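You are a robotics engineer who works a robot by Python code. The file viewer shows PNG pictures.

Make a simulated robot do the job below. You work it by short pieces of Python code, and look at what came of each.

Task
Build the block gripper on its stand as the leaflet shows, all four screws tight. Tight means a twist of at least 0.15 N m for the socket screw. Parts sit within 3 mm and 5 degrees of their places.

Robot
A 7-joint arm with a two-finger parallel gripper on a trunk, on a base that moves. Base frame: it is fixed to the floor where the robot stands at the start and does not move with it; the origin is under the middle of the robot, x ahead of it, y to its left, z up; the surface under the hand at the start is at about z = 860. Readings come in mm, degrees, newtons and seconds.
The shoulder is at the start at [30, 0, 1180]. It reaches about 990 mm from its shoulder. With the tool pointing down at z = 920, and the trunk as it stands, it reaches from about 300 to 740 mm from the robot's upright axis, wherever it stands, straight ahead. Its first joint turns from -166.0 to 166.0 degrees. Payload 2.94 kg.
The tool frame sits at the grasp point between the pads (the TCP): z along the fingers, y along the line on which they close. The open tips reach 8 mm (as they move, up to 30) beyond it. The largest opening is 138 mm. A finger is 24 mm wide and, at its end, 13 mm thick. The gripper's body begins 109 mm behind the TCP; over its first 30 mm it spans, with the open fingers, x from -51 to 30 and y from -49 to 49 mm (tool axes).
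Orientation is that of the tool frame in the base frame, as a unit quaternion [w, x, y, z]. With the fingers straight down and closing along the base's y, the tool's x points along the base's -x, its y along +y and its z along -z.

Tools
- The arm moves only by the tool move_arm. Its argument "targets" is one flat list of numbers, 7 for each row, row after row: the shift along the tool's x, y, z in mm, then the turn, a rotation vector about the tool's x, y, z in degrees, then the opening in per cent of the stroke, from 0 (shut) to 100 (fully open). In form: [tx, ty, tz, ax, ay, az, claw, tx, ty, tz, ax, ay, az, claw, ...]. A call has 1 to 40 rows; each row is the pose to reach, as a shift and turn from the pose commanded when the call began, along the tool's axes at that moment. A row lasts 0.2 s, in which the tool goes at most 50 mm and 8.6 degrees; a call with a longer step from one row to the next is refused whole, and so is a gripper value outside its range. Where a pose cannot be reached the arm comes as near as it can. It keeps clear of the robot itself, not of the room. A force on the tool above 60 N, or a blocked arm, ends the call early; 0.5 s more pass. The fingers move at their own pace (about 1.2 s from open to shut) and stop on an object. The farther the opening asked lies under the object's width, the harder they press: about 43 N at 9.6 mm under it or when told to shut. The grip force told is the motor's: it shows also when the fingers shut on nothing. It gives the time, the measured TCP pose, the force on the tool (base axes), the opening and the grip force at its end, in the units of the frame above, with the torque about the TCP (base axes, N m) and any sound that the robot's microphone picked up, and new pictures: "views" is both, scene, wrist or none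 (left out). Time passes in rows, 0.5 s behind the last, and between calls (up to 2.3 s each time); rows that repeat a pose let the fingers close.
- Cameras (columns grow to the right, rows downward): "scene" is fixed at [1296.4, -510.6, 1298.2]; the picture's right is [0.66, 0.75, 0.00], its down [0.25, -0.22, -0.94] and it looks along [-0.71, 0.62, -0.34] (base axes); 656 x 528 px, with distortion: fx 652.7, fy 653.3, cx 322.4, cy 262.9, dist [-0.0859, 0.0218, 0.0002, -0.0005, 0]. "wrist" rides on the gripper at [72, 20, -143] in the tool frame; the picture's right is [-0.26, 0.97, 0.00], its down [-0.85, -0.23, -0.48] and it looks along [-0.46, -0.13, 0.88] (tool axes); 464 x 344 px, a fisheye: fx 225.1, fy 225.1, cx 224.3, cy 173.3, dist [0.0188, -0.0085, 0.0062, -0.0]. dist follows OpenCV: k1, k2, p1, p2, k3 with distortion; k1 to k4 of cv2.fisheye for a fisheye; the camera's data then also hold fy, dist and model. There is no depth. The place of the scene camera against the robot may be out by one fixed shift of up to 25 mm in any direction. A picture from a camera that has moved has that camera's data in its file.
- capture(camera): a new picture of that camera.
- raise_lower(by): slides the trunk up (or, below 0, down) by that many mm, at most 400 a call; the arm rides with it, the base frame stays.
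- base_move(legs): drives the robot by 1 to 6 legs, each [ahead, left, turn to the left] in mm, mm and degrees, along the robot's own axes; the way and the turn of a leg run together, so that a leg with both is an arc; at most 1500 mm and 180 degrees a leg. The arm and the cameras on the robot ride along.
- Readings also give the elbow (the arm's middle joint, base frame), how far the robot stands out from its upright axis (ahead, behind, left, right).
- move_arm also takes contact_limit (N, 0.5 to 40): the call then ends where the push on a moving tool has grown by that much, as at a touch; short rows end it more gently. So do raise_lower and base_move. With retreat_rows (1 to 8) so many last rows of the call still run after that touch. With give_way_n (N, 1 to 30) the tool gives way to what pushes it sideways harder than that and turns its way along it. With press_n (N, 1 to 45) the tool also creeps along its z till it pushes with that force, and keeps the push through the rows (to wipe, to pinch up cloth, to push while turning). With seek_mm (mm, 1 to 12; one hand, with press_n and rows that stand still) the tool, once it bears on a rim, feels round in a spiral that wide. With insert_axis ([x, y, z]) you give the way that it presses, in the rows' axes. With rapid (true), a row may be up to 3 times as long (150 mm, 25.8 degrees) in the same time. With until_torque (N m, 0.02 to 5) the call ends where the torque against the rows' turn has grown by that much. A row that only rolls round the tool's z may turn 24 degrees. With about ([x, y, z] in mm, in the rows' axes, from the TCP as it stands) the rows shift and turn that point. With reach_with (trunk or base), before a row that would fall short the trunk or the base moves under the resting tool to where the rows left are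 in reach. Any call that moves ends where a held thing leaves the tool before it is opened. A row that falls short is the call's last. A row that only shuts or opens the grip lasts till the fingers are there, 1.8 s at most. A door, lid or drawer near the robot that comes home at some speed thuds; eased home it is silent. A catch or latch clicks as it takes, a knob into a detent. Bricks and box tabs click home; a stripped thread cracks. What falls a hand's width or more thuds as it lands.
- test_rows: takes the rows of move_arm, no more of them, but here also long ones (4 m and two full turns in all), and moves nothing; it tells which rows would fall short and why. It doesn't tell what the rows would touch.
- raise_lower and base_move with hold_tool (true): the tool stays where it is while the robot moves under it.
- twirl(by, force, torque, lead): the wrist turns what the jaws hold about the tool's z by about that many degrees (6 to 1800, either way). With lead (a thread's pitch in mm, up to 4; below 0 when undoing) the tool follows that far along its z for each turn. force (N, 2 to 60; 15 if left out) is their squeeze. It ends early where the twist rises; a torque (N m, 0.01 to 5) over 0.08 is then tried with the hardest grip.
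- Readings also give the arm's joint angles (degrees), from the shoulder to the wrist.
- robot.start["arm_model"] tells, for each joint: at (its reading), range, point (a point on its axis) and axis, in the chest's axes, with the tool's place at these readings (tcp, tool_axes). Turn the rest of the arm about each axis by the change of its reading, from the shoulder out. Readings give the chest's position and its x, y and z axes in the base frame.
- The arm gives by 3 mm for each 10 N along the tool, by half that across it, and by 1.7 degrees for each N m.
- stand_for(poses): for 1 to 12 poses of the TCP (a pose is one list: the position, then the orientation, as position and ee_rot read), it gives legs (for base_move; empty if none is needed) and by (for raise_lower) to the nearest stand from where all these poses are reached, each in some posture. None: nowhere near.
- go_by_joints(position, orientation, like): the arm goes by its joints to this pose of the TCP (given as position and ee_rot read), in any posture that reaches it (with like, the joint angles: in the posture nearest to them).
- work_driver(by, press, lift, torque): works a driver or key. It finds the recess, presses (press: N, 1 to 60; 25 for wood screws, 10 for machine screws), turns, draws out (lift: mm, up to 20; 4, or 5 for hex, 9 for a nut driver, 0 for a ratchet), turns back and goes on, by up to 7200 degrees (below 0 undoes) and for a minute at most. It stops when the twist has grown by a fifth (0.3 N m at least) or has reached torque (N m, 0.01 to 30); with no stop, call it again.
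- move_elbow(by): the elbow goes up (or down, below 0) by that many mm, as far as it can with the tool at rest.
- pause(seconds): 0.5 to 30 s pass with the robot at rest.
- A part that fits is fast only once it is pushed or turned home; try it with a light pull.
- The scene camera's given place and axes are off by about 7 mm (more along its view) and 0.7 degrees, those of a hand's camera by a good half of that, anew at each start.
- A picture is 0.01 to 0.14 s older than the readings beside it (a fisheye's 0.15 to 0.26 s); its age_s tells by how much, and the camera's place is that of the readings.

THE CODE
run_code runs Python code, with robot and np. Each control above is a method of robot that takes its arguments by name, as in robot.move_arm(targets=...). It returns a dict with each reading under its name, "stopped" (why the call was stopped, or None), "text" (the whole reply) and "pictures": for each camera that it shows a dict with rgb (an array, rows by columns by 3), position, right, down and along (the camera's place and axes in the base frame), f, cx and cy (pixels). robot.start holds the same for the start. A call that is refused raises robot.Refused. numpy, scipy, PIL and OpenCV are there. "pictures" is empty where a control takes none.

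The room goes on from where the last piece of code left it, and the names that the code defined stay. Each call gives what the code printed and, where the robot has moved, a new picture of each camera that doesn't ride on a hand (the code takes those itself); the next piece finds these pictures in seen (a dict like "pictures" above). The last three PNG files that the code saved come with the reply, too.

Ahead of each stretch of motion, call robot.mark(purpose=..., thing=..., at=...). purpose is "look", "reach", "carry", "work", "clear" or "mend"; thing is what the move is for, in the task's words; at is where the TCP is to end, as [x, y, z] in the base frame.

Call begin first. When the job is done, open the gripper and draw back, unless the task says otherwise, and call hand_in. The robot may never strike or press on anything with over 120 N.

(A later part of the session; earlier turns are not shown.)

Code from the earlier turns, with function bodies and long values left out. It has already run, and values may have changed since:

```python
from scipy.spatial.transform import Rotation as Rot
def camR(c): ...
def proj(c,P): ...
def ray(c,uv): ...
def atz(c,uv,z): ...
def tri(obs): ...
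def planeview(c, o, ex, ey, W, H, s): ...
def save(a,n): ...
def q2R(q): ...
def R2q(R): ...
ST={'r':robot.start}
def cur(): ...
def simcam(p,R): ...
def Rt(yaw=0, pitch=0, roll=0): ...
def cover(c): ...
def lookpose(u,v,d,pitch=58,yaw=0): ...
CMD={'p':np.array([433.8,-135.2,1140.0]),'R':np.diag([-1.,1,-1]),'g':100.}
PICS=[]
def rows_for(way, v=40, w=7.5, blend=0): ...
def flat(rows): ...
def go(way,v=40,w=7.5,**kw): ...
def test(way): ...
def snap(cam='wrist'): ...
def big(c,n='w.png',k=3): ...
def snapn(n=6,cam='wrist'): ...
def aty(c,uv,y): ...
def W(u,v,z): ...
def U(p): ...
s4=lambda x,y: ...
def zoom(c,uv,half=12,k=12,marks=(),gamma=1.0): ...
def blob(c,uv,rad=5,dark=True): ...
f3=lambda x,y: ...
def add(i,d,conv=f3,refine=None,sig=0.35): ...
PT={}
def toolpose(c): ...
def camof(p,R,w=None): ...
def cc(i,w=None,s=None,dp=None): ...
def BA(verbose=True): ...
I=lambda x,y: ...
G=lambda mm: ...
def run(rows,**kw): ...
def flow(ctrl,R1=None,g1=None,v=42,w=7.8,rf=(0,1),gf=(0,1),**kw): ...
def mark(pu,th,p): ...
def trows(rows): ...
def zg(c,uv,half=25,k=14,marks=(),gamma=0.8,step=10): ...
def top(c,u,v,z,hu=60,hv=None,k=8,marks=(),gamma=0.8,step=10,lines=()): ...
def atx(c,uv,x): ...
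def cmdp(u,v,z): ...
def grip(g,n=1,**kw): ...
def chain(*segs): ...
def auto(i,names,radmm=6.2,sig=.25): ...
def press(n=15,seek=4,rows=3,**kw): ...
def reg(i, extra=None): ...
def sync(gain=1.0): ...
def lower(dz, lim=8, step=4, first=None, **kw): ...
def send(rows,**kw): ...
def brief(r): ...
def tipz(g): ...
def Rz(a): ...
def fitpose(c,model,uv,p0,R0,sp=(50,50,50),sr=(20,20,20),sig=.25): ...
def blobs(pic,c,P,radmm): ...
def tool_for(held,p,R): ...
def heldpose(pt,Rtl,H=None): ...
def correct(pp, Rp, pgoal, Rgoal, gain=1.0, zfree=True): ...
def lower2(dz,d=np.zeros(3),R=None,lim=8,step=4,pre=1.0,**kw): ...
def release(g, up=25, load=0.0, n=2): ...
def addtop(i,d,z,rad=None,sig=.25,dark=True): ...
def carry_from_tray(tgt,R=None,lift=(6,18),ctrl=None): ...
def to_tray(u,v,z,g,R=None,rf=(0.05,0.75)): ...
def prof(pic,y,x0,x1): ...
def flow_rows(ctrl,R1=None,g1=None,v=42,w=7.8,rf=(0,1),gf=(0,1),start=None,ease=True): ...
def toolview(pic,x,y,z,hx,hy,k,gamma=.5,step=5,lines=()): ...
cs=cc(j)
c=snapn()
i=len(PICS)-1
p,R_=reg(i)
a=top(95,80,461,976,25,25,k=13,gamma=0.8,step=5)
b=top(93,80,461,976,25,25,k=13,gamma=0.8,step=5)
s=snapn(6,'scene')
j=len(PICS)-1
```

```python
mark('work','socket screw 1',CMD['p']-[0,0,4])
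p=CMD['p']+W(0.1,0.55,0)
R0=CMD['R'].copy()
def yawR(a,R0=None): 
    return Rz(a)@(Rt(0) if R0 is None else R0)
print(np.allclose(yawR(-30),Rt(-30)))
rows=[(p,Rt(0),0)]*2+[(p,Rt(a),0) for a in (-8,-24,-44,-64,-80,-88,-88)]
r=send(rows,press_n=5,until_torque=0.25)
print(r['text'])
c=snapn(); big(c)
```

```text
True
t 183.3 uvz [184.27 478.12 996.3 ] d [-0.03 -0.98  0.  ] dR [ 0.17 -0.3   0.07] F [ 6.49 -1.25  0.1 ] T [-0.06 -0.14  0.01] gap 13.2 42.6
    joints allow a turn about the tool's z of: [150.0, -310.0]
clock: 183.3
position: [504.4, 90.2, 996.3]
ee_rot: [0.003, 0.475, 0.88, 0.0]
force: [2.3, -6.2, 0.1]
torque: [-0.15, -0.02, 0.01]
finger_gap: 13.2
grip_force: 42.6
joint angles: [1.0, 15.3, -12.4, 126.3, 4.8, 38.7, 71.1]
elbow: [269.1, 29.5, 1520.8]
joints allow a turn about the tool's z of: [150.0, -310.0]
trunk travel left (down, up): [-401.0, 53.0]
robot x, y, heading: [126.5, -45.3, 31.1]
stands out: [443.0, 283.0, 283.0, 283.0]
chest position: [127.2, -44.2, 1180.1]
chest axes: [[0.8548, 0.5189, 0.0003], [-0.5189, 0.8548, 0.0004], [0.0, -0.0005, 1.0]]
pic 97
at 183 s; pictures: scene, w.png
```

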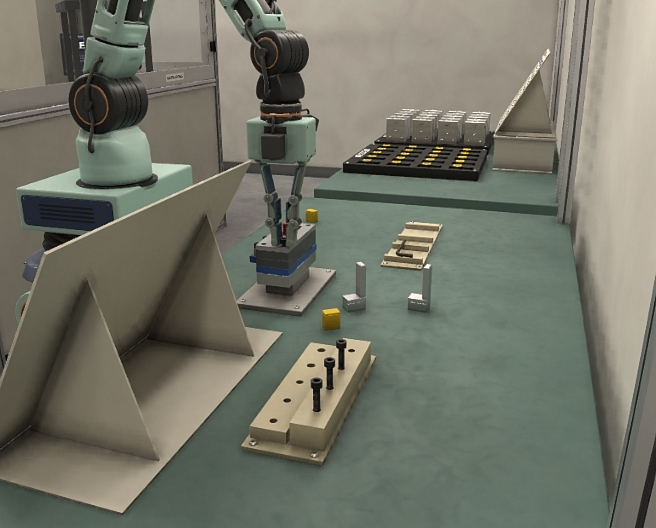

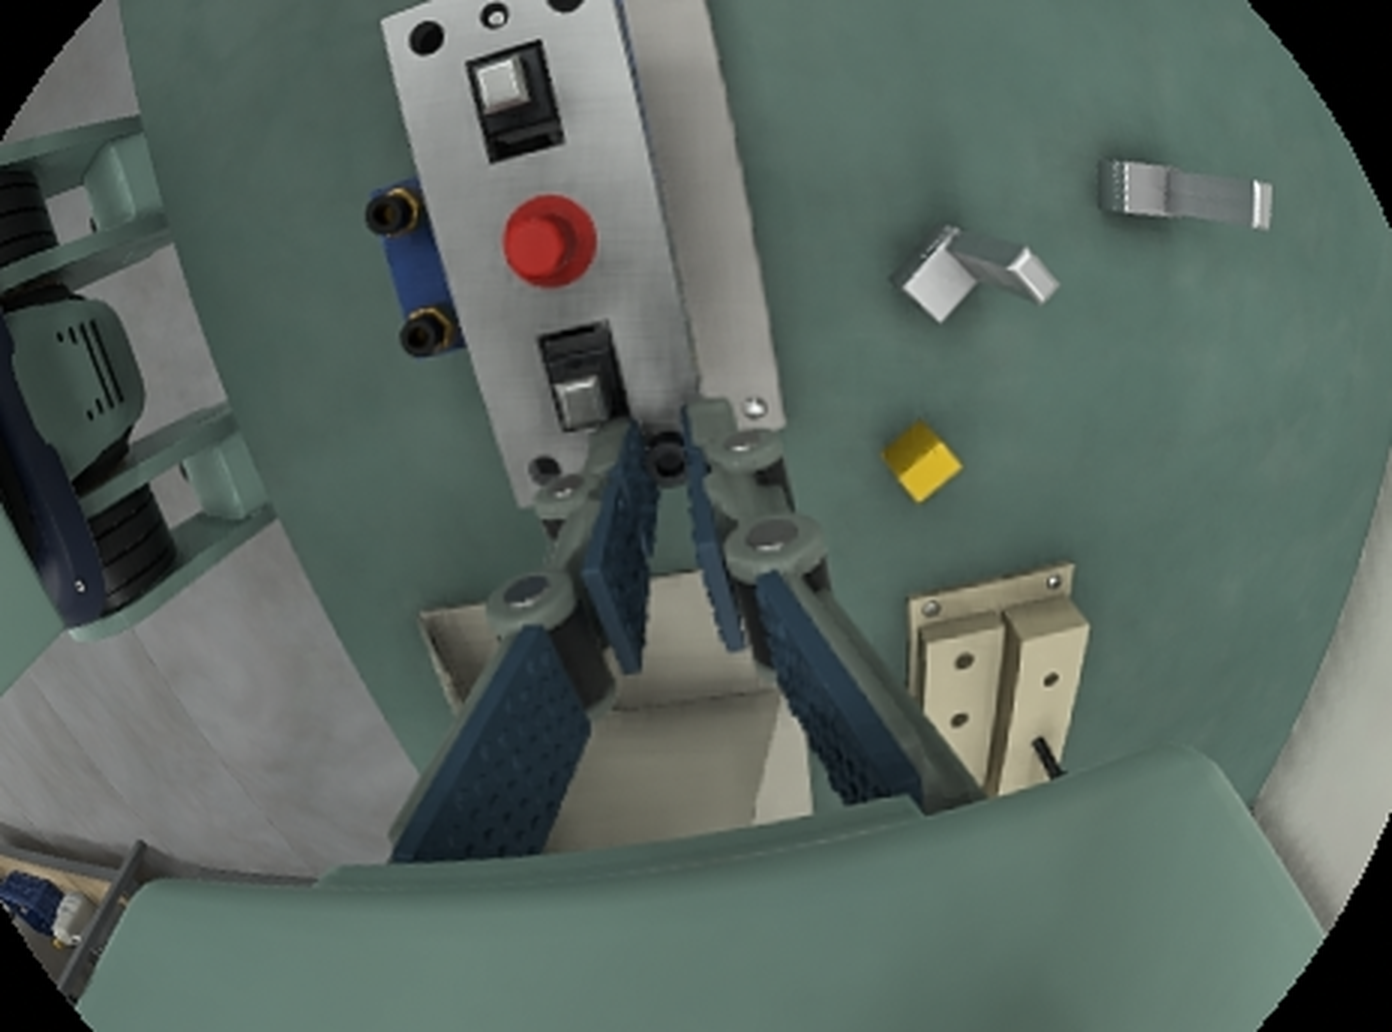

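```python
def arc(p,a0,a1,g,dz=0.):
    fs=(0.22,0.5,0.78,1.0)
    return [(p-[0,0,dz*f],Rt(a0+(a1-a0)*f),g) for f in fs]
def strokes(p,a0,a1,n,zmin,go=G(20.5)):
    rows=[]; p=p.copy(); dz=1.25*abs(a1-a0)/360
    for k in range(n):
        d=min(dz,max(0,p[2]-zmin))
        rows+=arc(p,a0,a1,0,d); p=p-[0,0,d]
        rows+=[(p,Rt(a1),go)]+arc(p,a1,a0,go)+[(p,Rt(a0),0)]
    return rows
p=CMD['p']+W(0.3,0,0); go=G(20.5)
rows=[(CMD['p'],CMD['R'],go)]+arc(p,-88,-7,go)+[(p,Rt(-7),0)]+strokes(p,-7,-92,3,992.5)
r=send(rows)
c=snapn(); i=len(PICS)-1
save(np.hstack([zg(PICS[k],(222,150),20,16,gamma=0.45) for k in (95,i)]),'a.png')
s=snapn(6,'scene'); j=len(PICS)-1
save(zg(s,proj(cc(j),W(183.8,478.8,975)),30,16),'s.png')
```

```text
t 195.1 uvz [184.1  479.39 994.2 ] d [-0.5   0.29 -1.21] dR [ 0.32 -0.11  0.38] F [2.94 1.96 0.3 ] T [ 0.07 -0.01  0.  ] gap 13.2 42.5
    joints allow a turn about the tool's z of: [240.0, -220.0]
pic 98
pic 99
at 195 s; pictures: scene, a.png, s.png
```

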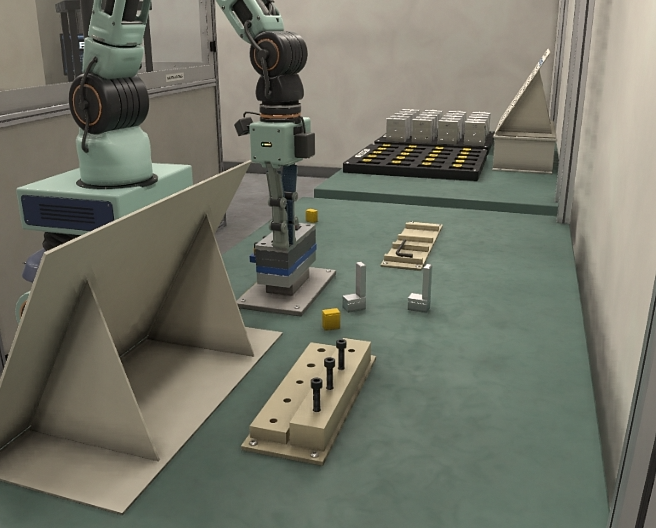

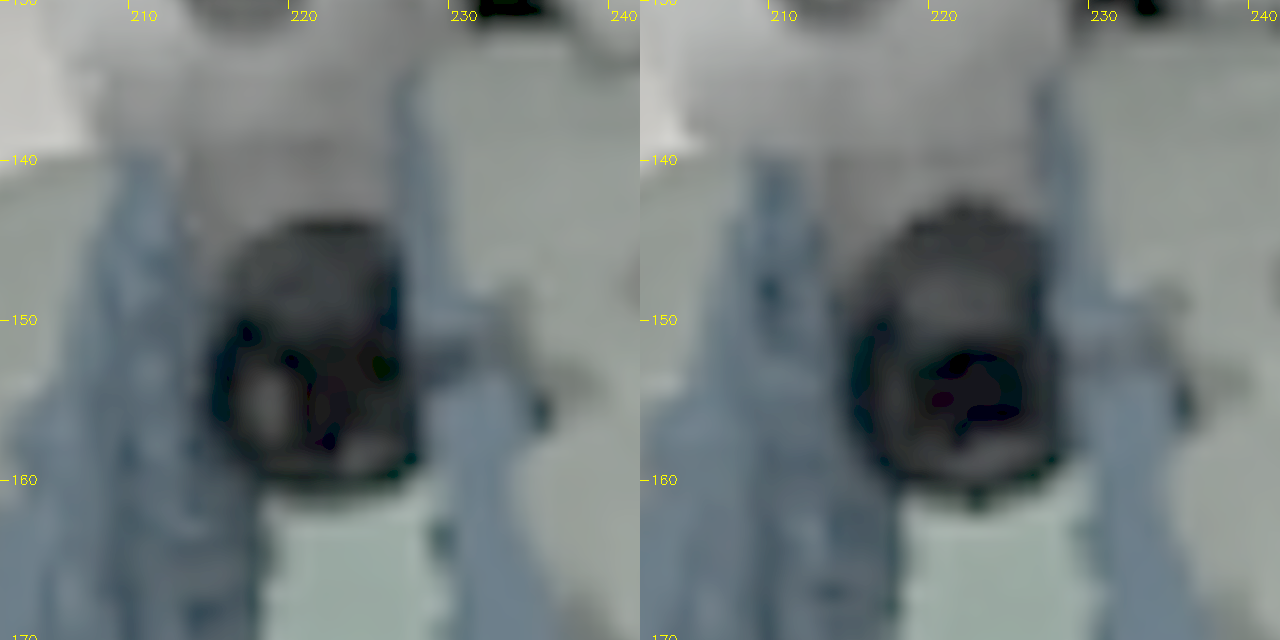

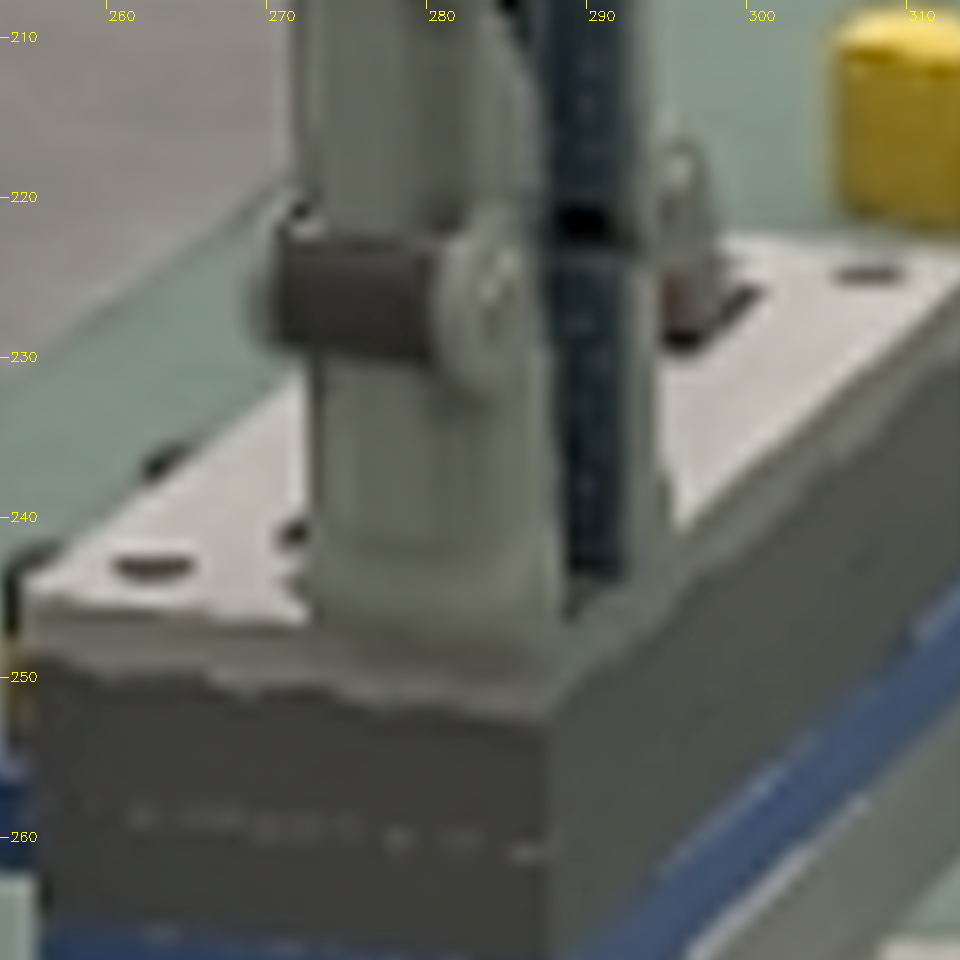

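```python
def tighten(p_uv,a0,a1,zmin,calls=2,tq=0.25,n=4):
    for k in range(calls):
        p=W(p_uv[0],p_uv[1],CMD['p'][2])
        r=send(strokes(p,a0,a1,n,zmin),until_torque=tq)
        if r['stopped']: print(r['text']); break
    return r
puv=U(CMD['p'])[:2].copy(); print(puv)
r=tighten(puv,-7,-92,993.0,calls=2)
c=snapn(); i=len(PICS)-1
save(np.hstack([zg(PICS[k],(222,150),20,16,gamma=0.45) for k in (98,i)]),'a.png')
```

```text
[184.6 479.1]
t 199.9 uvz [184.39 479.1  992.7 ] d [0. 0. 0.] dR [0. 0. 0.] F [-0.36  0.57  0.6 ] T [ 0.04  0.02 -0.06] gap 12.6 42.3
    joints allow a turn about the tool's z of: [170.0, -290.0] / stopped in row 14: the torque grew by the amount asked; the commanded pose is now the measured one
clock: 199.9
position: [505.3, 90.6, 992.7]
ee_rot: [-0.001, 0.379, 0.925, 0.0]
force: [0.3, 0.6, 0.6]
torque: [0.04, -0.02, -0.06]
finger_gap: 12.6
grip_force: 42.3
joint angles: [2.8, 15.7, -10.8, 126.2, 4.7, 38.5, 58.9]
elbow: [271.3, 26.7, 1518.0]
joints allow a turn about the tool's z of: [170.0, -290.0]
trunk travel left (down, up): [-401.0, 53.0]
robot x, y, heading: [126.5, -45.2, 31.1]
stands out: [447.0, 283.0, 283.0, 283.0]
chest position: [127.2, -43.7, 1180.3]
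chest axes: [[0.8547, 0.519, 0.0], [-0.519, 0.8547, 0.0001], [0.0, 0.0, 1.0]]
stopped in row 14: the torque grew by the amount asked; the commanded pose is now the measured one
pic 100
at 200 s; pictures: scene, a.png
```

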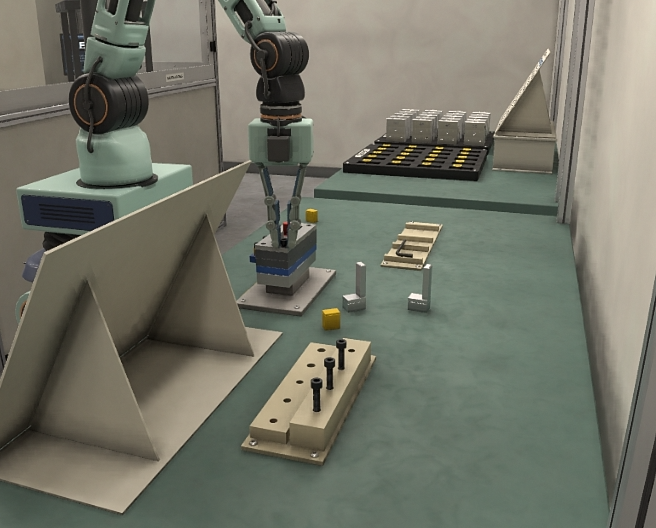

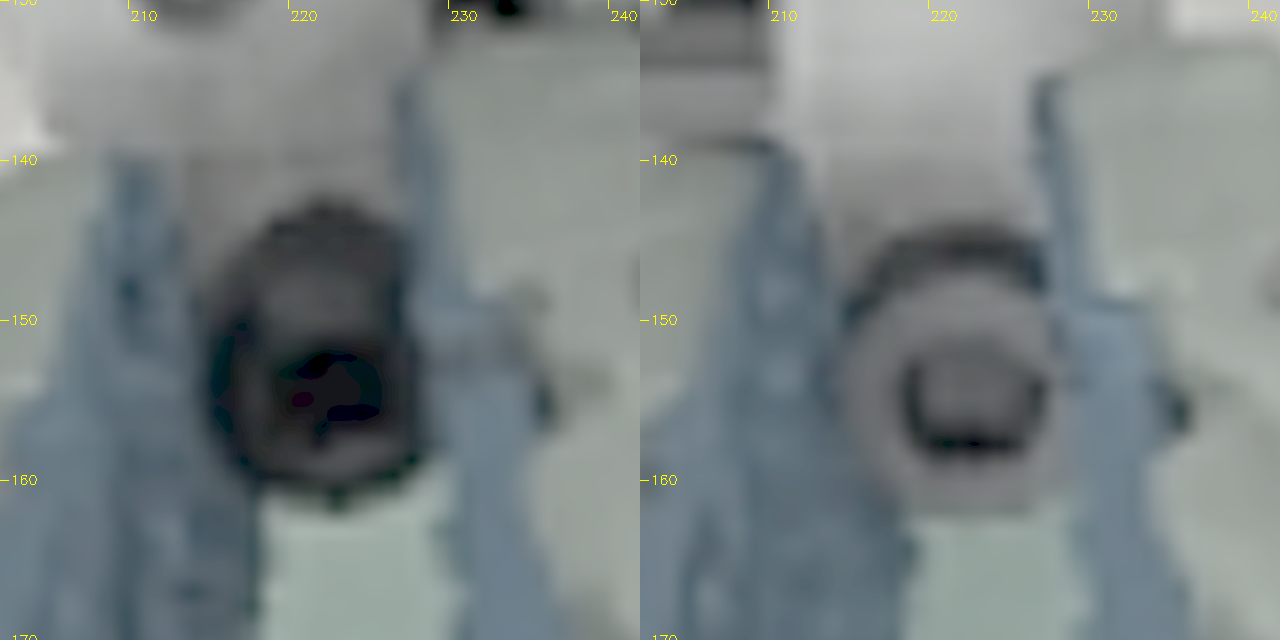

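```python
s=snapn(8,'scene'); j=len(PICS)-1; cs=cc(j)
save(zg(s,proj(cs,W(183.8,478.8,968)),20,24,marks=[proj(cs,W(183.8,478.8,z)) for z in (962.1,970.1)],gamma=0.6),'s.png')
i=100; big(PICS[i])
print(np.degrees(Rot.from_matrix(CMD['R']@Rt(0).T).as_rotvec()))
```

```text
pic 101
[ -0.03   0.12 -75.78]
at 200 s; pictures: s.png, w.png
```

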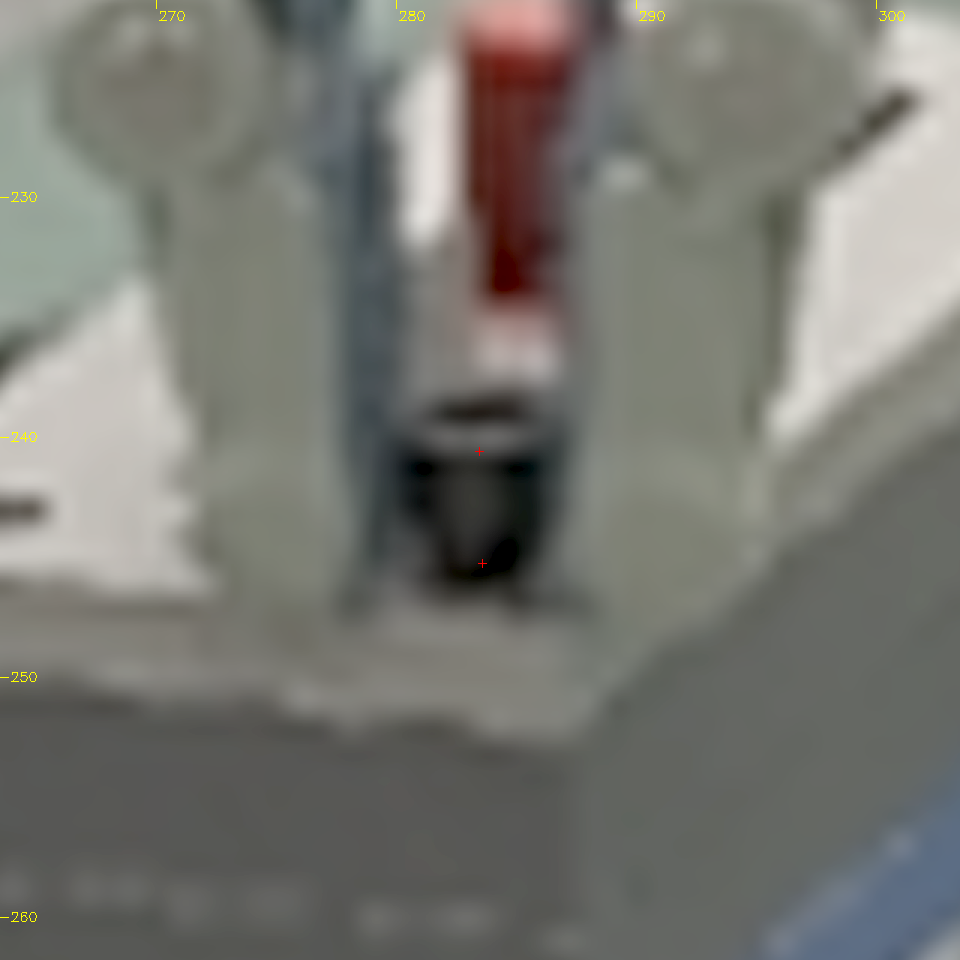

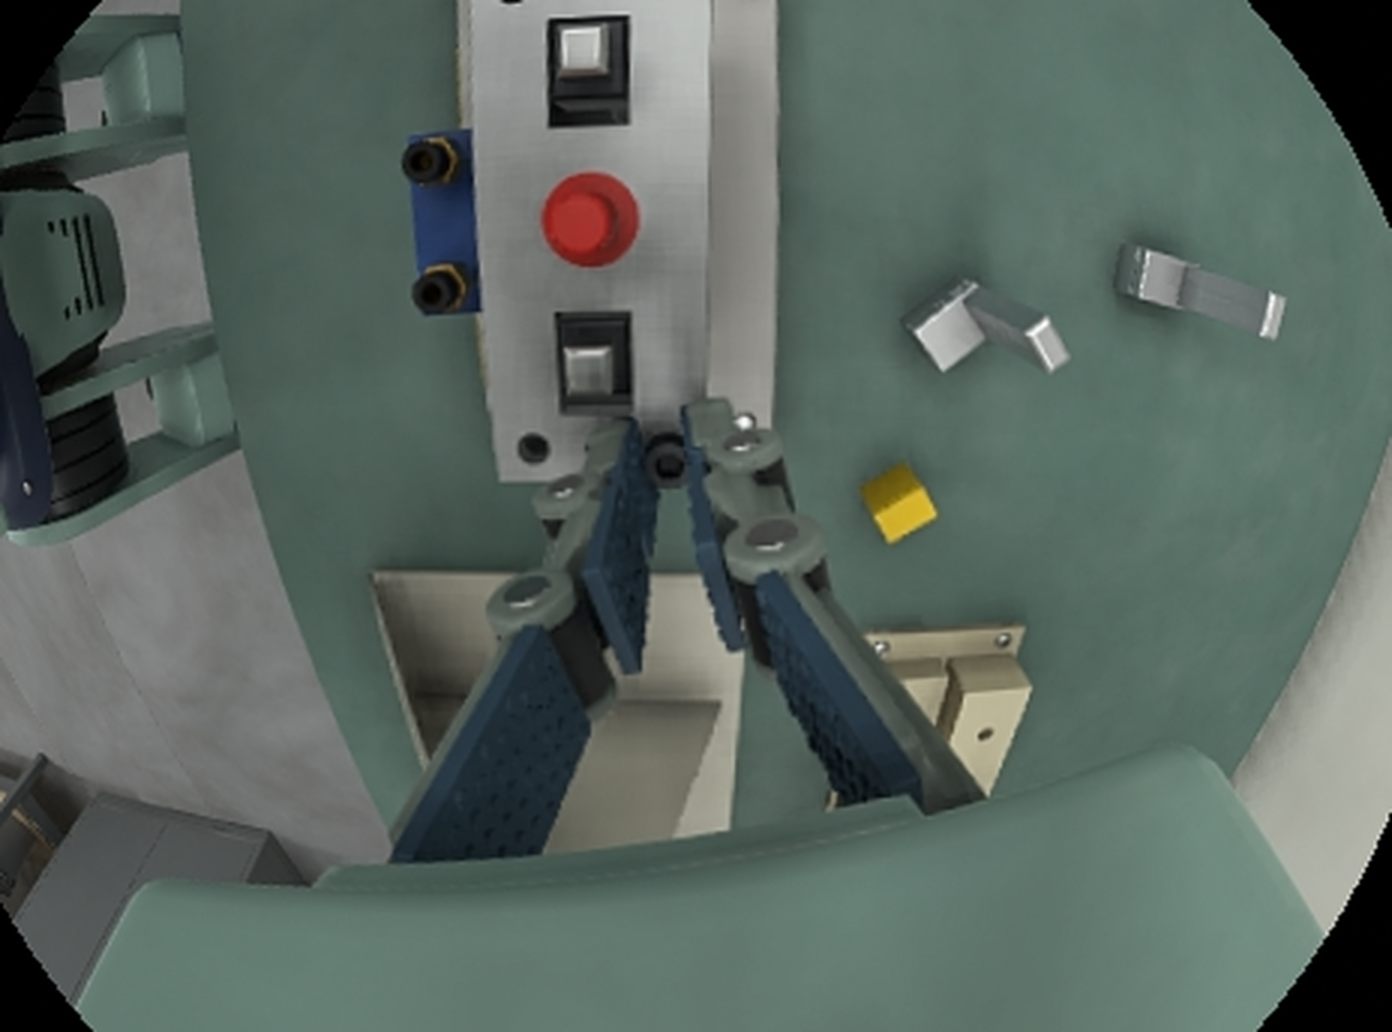

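```python
cs=cc(101)
a=zg(PICS[101],proj(cs,PT['s4t'])+[0,6],16,20,marks=[proj(cs,PT['s4t']-[0,0,z]) for z in (0,8,10)],gamma=0.6)
b=zg(PICS[101],proj(cs,PT['s3t'])+[0,6],16,20,marks=[proj(cs,PT['s3t']-[0,0,z]) for z in (0,8,10)],gamma=0.6)
save(np.hstack([a,b]),'a.png')
p=CMD['p'].copy()
r=send([(p,Rt(a),0) for a in (-79,-83,-87,-90,-92,-92)],until_torque=0.35)
print([robot.capture(camera='wrist').get('torque') for k in range(3)])
```

```text
t 201.1 uvz [184.39 479.1  992.7 ] d [0. 0. 0.] dR [-0.31  0.09 -0.24] F [ 2.45 -0.78  0.6 ] T [ 0.01 -0.05  0.06] gap 12.6 42.9
    joints allow a turn about the tool's z of: [150.0, -310.0]
[None, None, None]
at 201 s; pictures: scene, a.png
```

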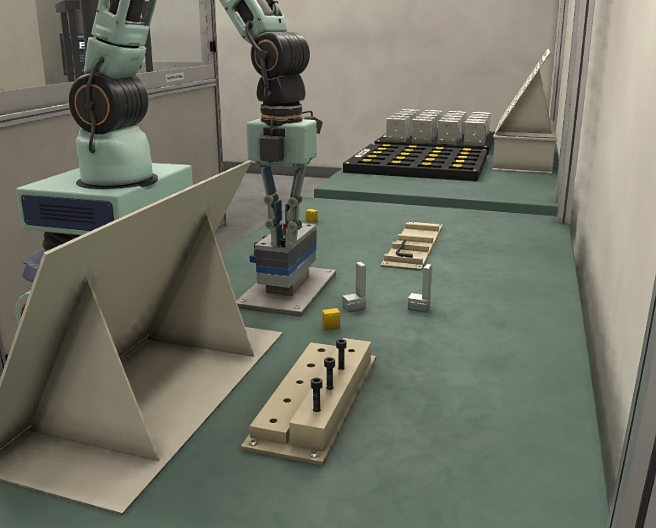

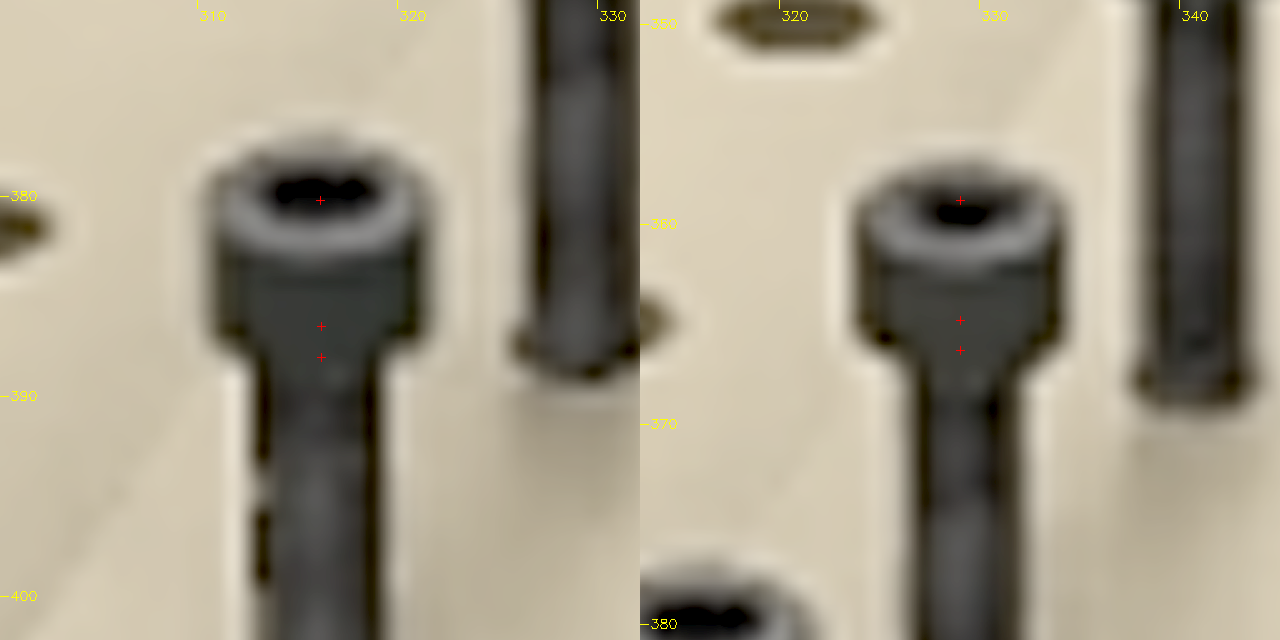

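```python
c=snapn(10); i=len(PICS)-1
save(np.hstack([toolview(PICS[k],0,0,20.5,10,10,24,gamma=.45) for k in (97,100,i)]),'a.png')
```

```text
pic 102
at 201 s; pictures: a.png
```

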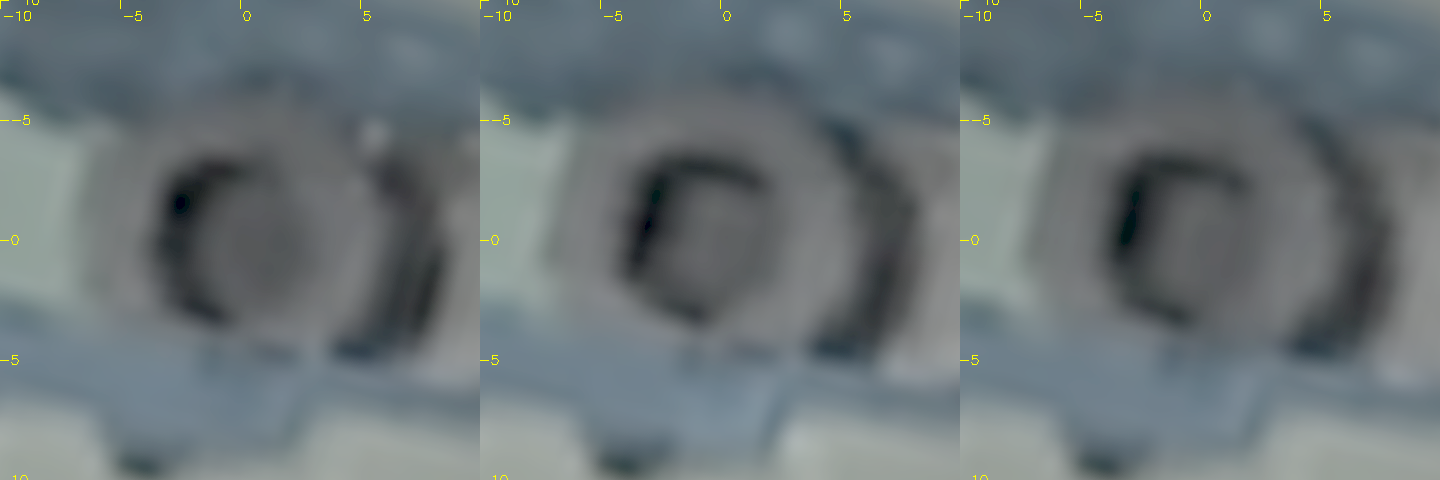

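```python
p=CMD['p']+[0,0,0.4]; go=G(20.5); puv=U(p)[:2].copy()
rows=[(CMD['p'],CMD['R'],go)]+arc(p,-92,-7,go)+[(p,Rt(-7),0)]
r=send(rows)
r=tighten(puv,-7,-92,993.0,calls=2,tq=0.3)
c=snapn(); i=len(PICS)-1
s=snapn(8,'scene'); j=len(PICS)-1; cs=cc(j)
save(zg(s,proj(cs,W(183.8,478.8,968)),20,24,marks=[proj(cs,W(183.8,478.8,z)) for z in (962.1,970.1)],gamma=0.6),'s.png')
print(np.degrees(Rot.from_matrix(CMD['R']@Rt(0).T).as_rotvec()))
```

```text
t 203.5 uvz [183.59 479.7  993.7 ] d [-0.8  0.6  0.6] dR [ 0.11 -0.04 -0.31] F [-1.7  -0.49  0.2 ] T [ 0.01  0.03 -0.02] gap 12.6 42.7
    joints allow a turn about the tool's z of: [230.0, -220.0]
t 215.4 uvz [183.17 479.02 993.7 ] d [-1.22 -0.08  0.7 ] dR [-0.04 -0.11 -0.2 ] F [ 0.99 -0.48  0.6 ] T [-0.04  0.01  0.03] gap 13.4 42.7
    joints allow a turn about the tool's z of: [230.0, -220.0]
t 227.7 uvz [183.14 478.57 993.7 ] d [-1.25 -0.53  0.7 ] dR [-0.15 -0.07  0.02] F [0.98 1.62 1.4 ] T [ 0.05  0.   -0.03] gap 12.9 42.9
    joints allow a turn about the tool's z of: [230.0, -220.0]
pic 103
pic 104
[ 0.  0. -7.]
at 228 s; pictures: scene, s.png
```

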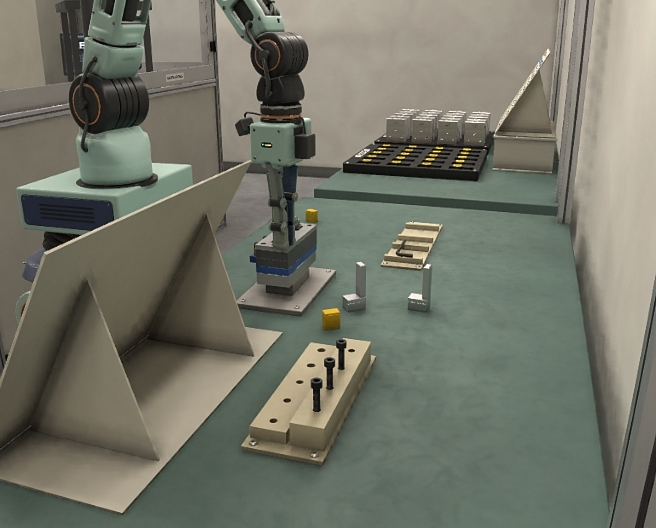

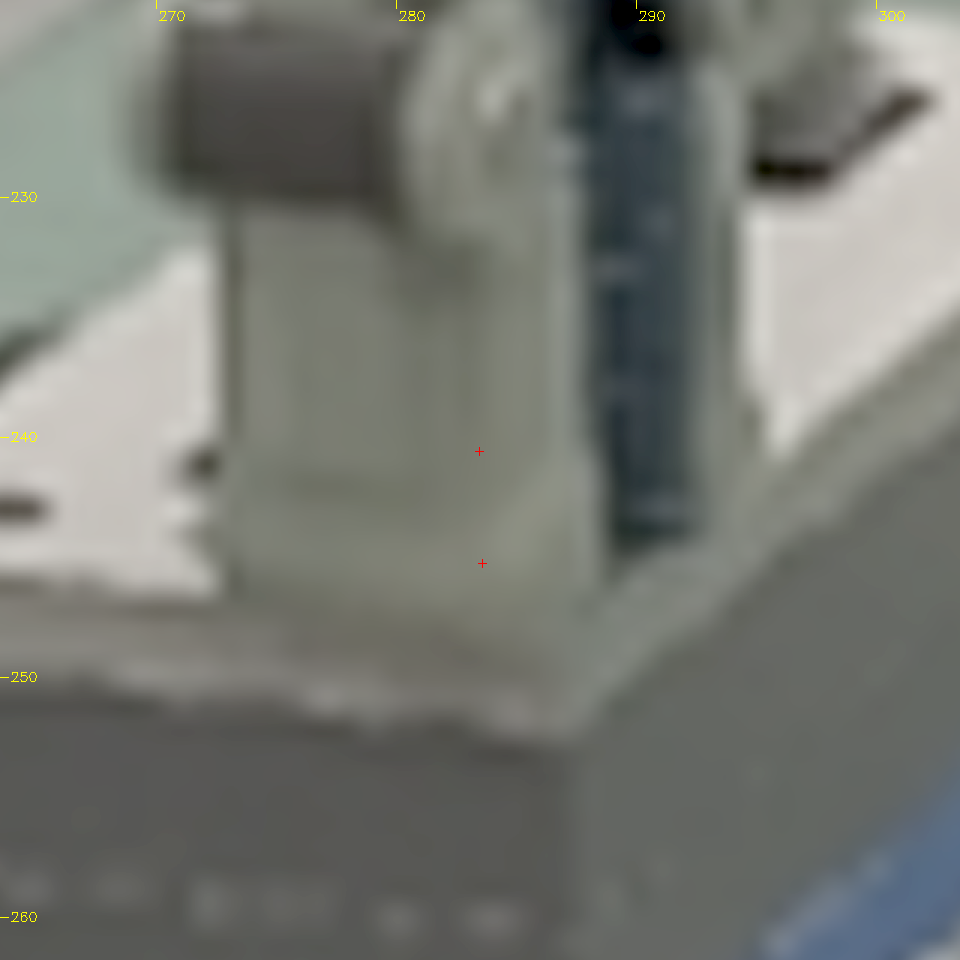

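```python
p=CMD['p'].copy()
r=send([(p,Rt(a),0) for a in (-20,-38,-56,-70,-76,-76)],until_torque=0.3)
c=snapn(); i=len(PICS)-1
s=snapn(8,'scene'); j=len(PICS)-1; cs=cc(j)
save(np.hstack([zg(PICS[k],proj(cs,W(183.8,478.8,968)),14,24,marks=[proj(cs,W(183.8,478.8,z)) for z in (962.1,970.1)],gamma=0.6) for k in (101,j)]),'s.png')
save(np.hstack([toolview(PICS[k],0,0,20.5,10,10,24,gamma=.45) for k in (100,103,i)]),'a.png')
```

```text
t 229.1 uvz [183.36 478.55 993.6 ] d [-1.03 -0.54  0.6 ] dR [-0.07  0.09 -0.24] F [-2.78  0.63  0.7 ] T [0.04 0.07 0.06] gap 12.9 42.6
    joints allow a turn about the tool's z of: [170.0, -290.0]
pic 105
pic 106
at 229 s; pictures: scene, s.png, a.png
```

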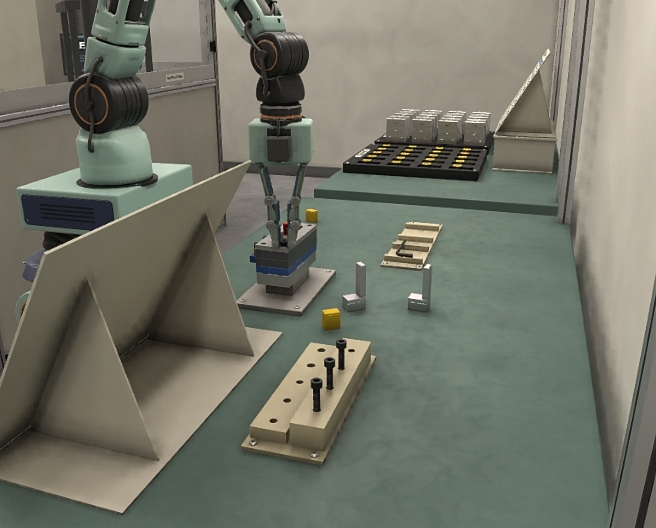

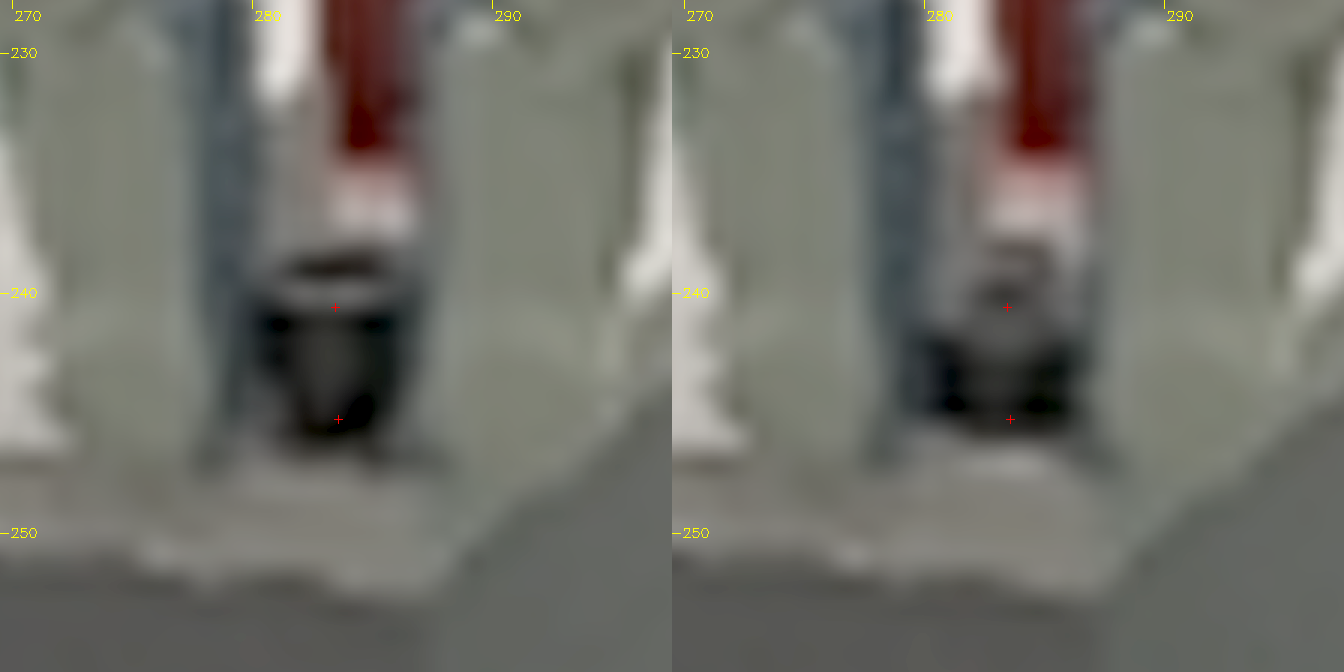

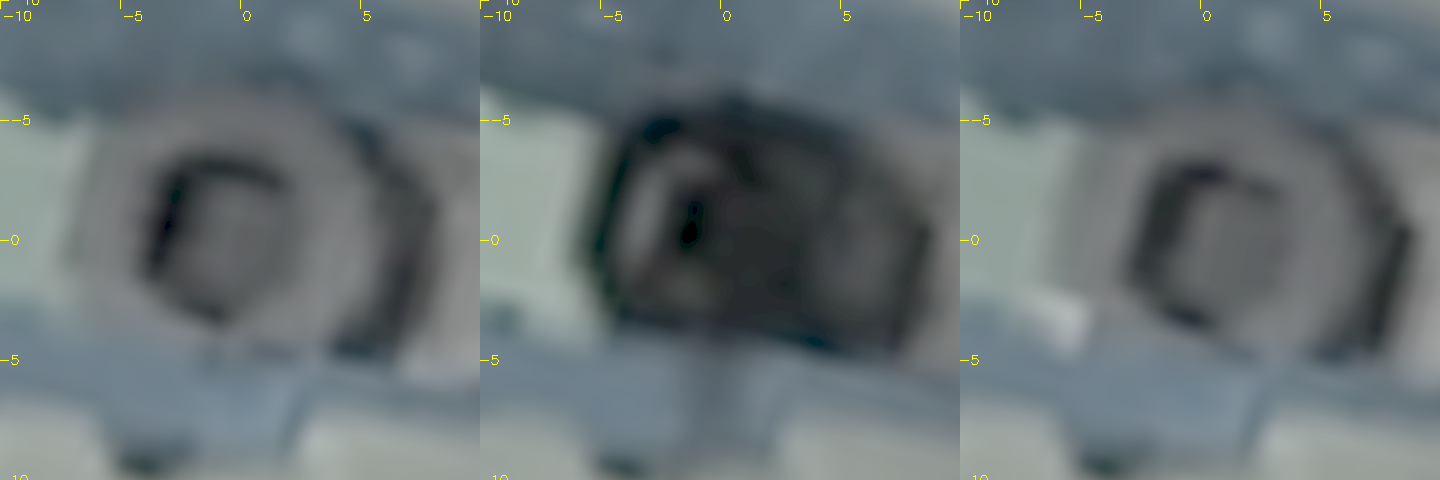

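```python
p=CMD['p'].copy(); p2=p+W(0.3,0.1,-0.8); puv=U(p2)[:2].copy()
rows=[(p,Rt(a),0) for a in (-84,-92)]+[(p,Rt(-92),go)]+arc(p2,-92,-7,go)+[(p2,Rt(-7),0)]+strokes(p2,-7,-92,3,992.2)
r=send(rows,until_torque=0.3)
print(r['text'])
print(np.degrees(Rot.from_matrix(CMD['R']@Rt(0).T).as_rotvec()))
```

```text
t 240.7 uvz [183.22 478.52 993.7 ] d [-1.47 -0.68  1.5 ] dR [-0.11  0.04 -0.2 ] F [0.63 2.19 1.1 ] T [0.02 0.01 0.07] gap 13.3 42.9
    joints allow a turn about the tool's z of: [230.0, -220.0]
clock: 240.7
position: [504.2, 91.3, 993.7]
ee_rot: [-0.001, -0.208, 0.978, 0.0]
force: [2.2, 0.6, 1.1]
torque: [0.02, -0.01, 0.07]
finger_gap: 13.3
grip_force: 42.9
joint angles: [13.8, 15.4, 1.3, 126.3, -0.5, 38.4, -5.0]
elbow: [272.4, 12.2, 1516.6]
joints allow a turn about the tool's z of: [230.0, -220.0]
trunk travel left (down, up): [-401.0, 53.0]
robot x, y, heading: [126.5, -45.2, 31.1]
stands out: [446.0, 283.0, 283.0, 283.0]
chest position: [127.1, -44.1, 1181.3]
chest axes: [[0.8548, 0.519, 0.0], [-0.519, 0.8548, 0.0], [0.0, 0.0, 1.0]]
[ 0.  0. -7.]
at 241 s; pictures: scene
```

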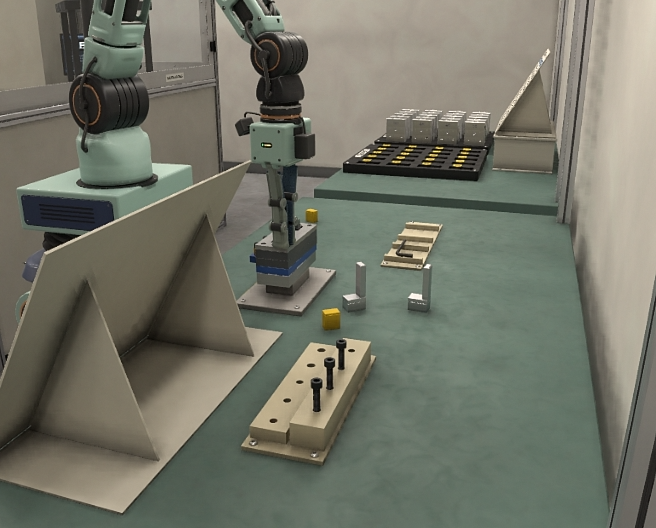

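```python
p=CMD['p'].copy(); ims=[]
for seq in [(-20,-38,-54,-62,-62),(-70,-77,-77),(-85,-92,-92)]:
    r=send([(p,Rt(a),0) for a in seq],until_torque=0.4)
    c=snapn(8); ims.append(toolview(c,0,0,22.5,10,10,24,gamma=.45))
    if seq[-1]==-77:
        s=snapn(8,'scene'); j=len(PICS)-1; cs=cc(j)
    if r['stopped']: break
save(np.hstack(ims),'a.png')
save(np.hstack([zg(PICS[k],proj(cs,W(183.8,478.8,968)),14,24,marks=[proj(cs,W(183.8,478.8,z)) for z in (962.1,970.1)],gamma=0.6) for k in (106,j)]),'s.png')
```

```text
t 242.6 uvz [183.17 479.02 992.7 ] d [-1.52 -0.18  0.5 ] dR [-0.16  0.17 -0.07] F [-0.78 -2.45  4.7 ] T [-0.05  0.08  0.16] gap 13.3 43.0
    joints allow a turn about the tool's z of: [180.0, -280.0]
pic 107
t 243.7 uvz [183.09 479.07 992.7 ] d [-1.6  -0.13  0.5 ] dR [-0.03 -0.16 -0.12] F [-0.53 -0.5   2.4 ] T [-0.    0.09  0.17] gap 12.7 42.6
    joints allow a turn about the tool's z of: [160.0, -290.0]
pic 108
pic 109
t 244.5 uvz [183.28 479.19 992.6 ] d [-1.41 -0.01  0.4 ] dR [-0.26 -0.01  0.02] F [1.63 0.76 0.7 ] T [ 0.02 -0.07  0.16] gap 13.2 42.7
    joints allow a turn about the tool's z of: [150.0, -310.0]
pic 110
at 244 s; pictures: scene, a.png, s.png
```

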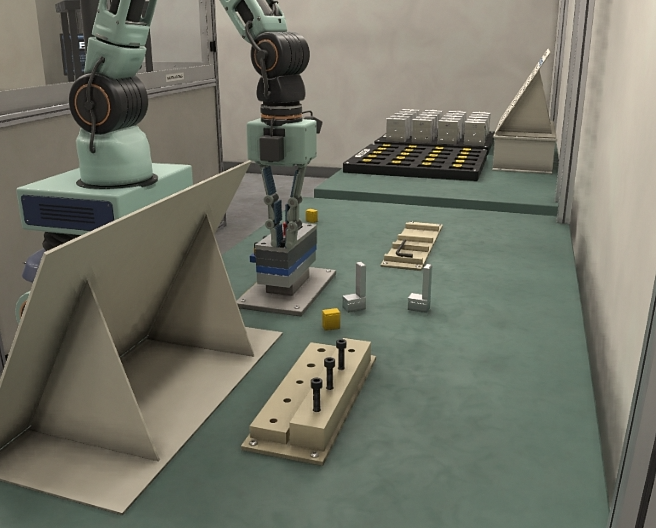

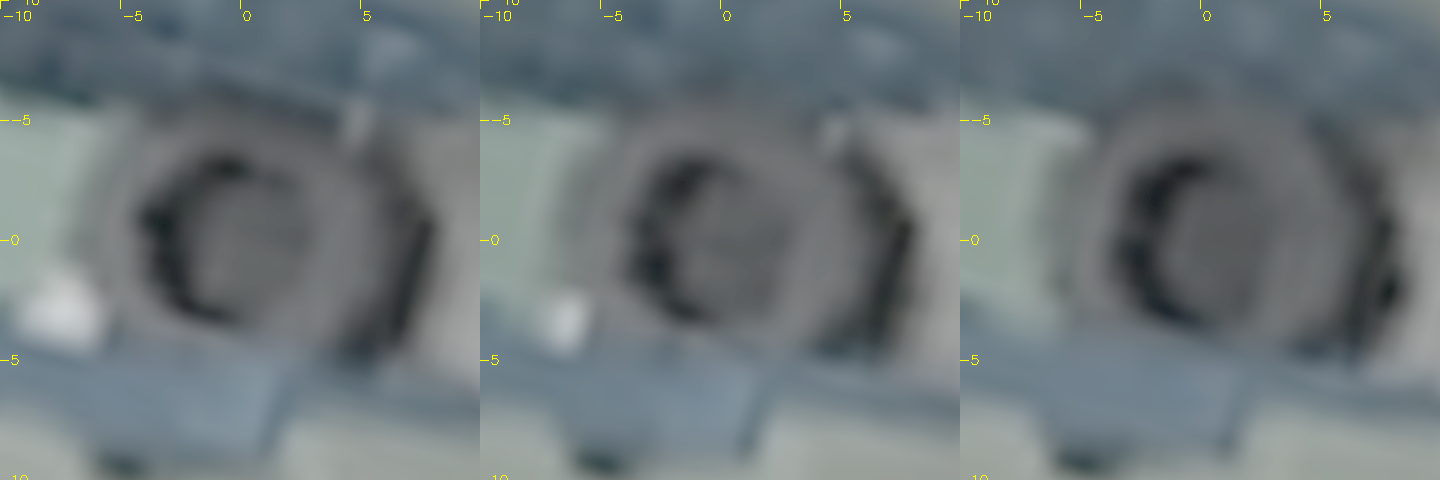

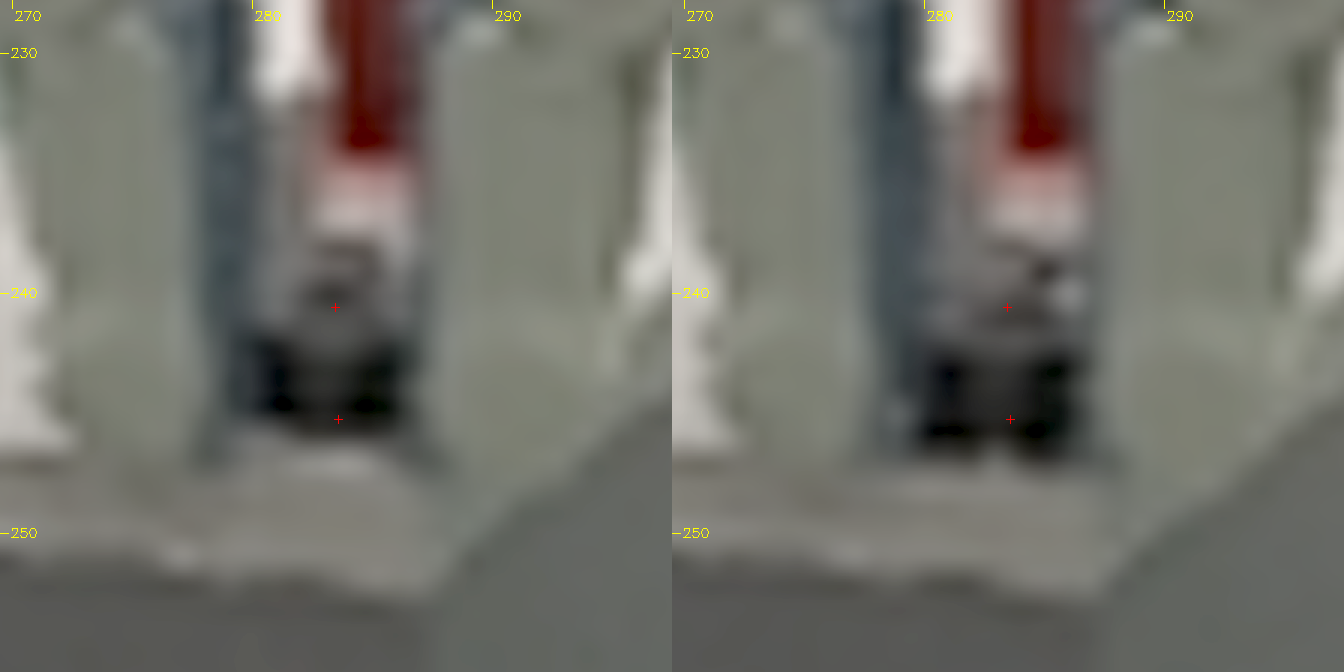

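```python
p=CMD['p'].copy()
rows=[(p,CMD['R'],go)]+[(p,Rt(a),go) for a in (-78,-60,-48)]
r=send(rows)
r=robot.twirl(by=40,force=45,torque=0.3,lead=1.25); ST['r']=r
print(r['text'])
print(U(cur()[0]),np.degrees(Rot.from_matrix(cur()[1]@Rt(0).T).as_rotvec()))
```

```text
t 246.0 uvz [185.48 477.62 993.6 ] d [ 0.79 -1.58  1.4 ] dR [ 0.    0.   -0.01] F [0.01 1.17 2.9 ] T [ 0.04 -0.03 -0.02] gap 20.6 0.0
    joints allow a turn about the tool's z of: [190.0, -270.0]
clock: 258.5
position: [505.2, 91.1, 993.7]
ee_rot: [0.0, 0.497, 0.868, 0.0]
force: [-0.9, 0.9, 0.6]
mean force: [-0.25, -0.19, 0.31]
torque: [0.0, 0.0, 0.02]
finger_gap: 20.6
grip_force: 0.1
joint angles: [-1.1, 15.8, -15.2, 126.2, 6.5, 38.8, 72.4]
elbow: [264.8, 35.1, 1517.2]
trunk travel left (down, up): [-401.0, 53.0]
robot x, y, heading: [126.5, -45.2, 31.1]
stands out: [444.0, 283.0, 283.0, 283.0]
chest position: [126.4, -43.7, 1179.8]
chest axes: [[0.8548, 0.519, 0.0], [-0.519, 0.8548, 0.0], [0.0, 0.0, 1.0]]
fingers rolled: 40.0
strokes: 2
[183.91 479.27 993.7 ] [ -0.   -0.  -90.8]
at 259 s; pictures: scene
```

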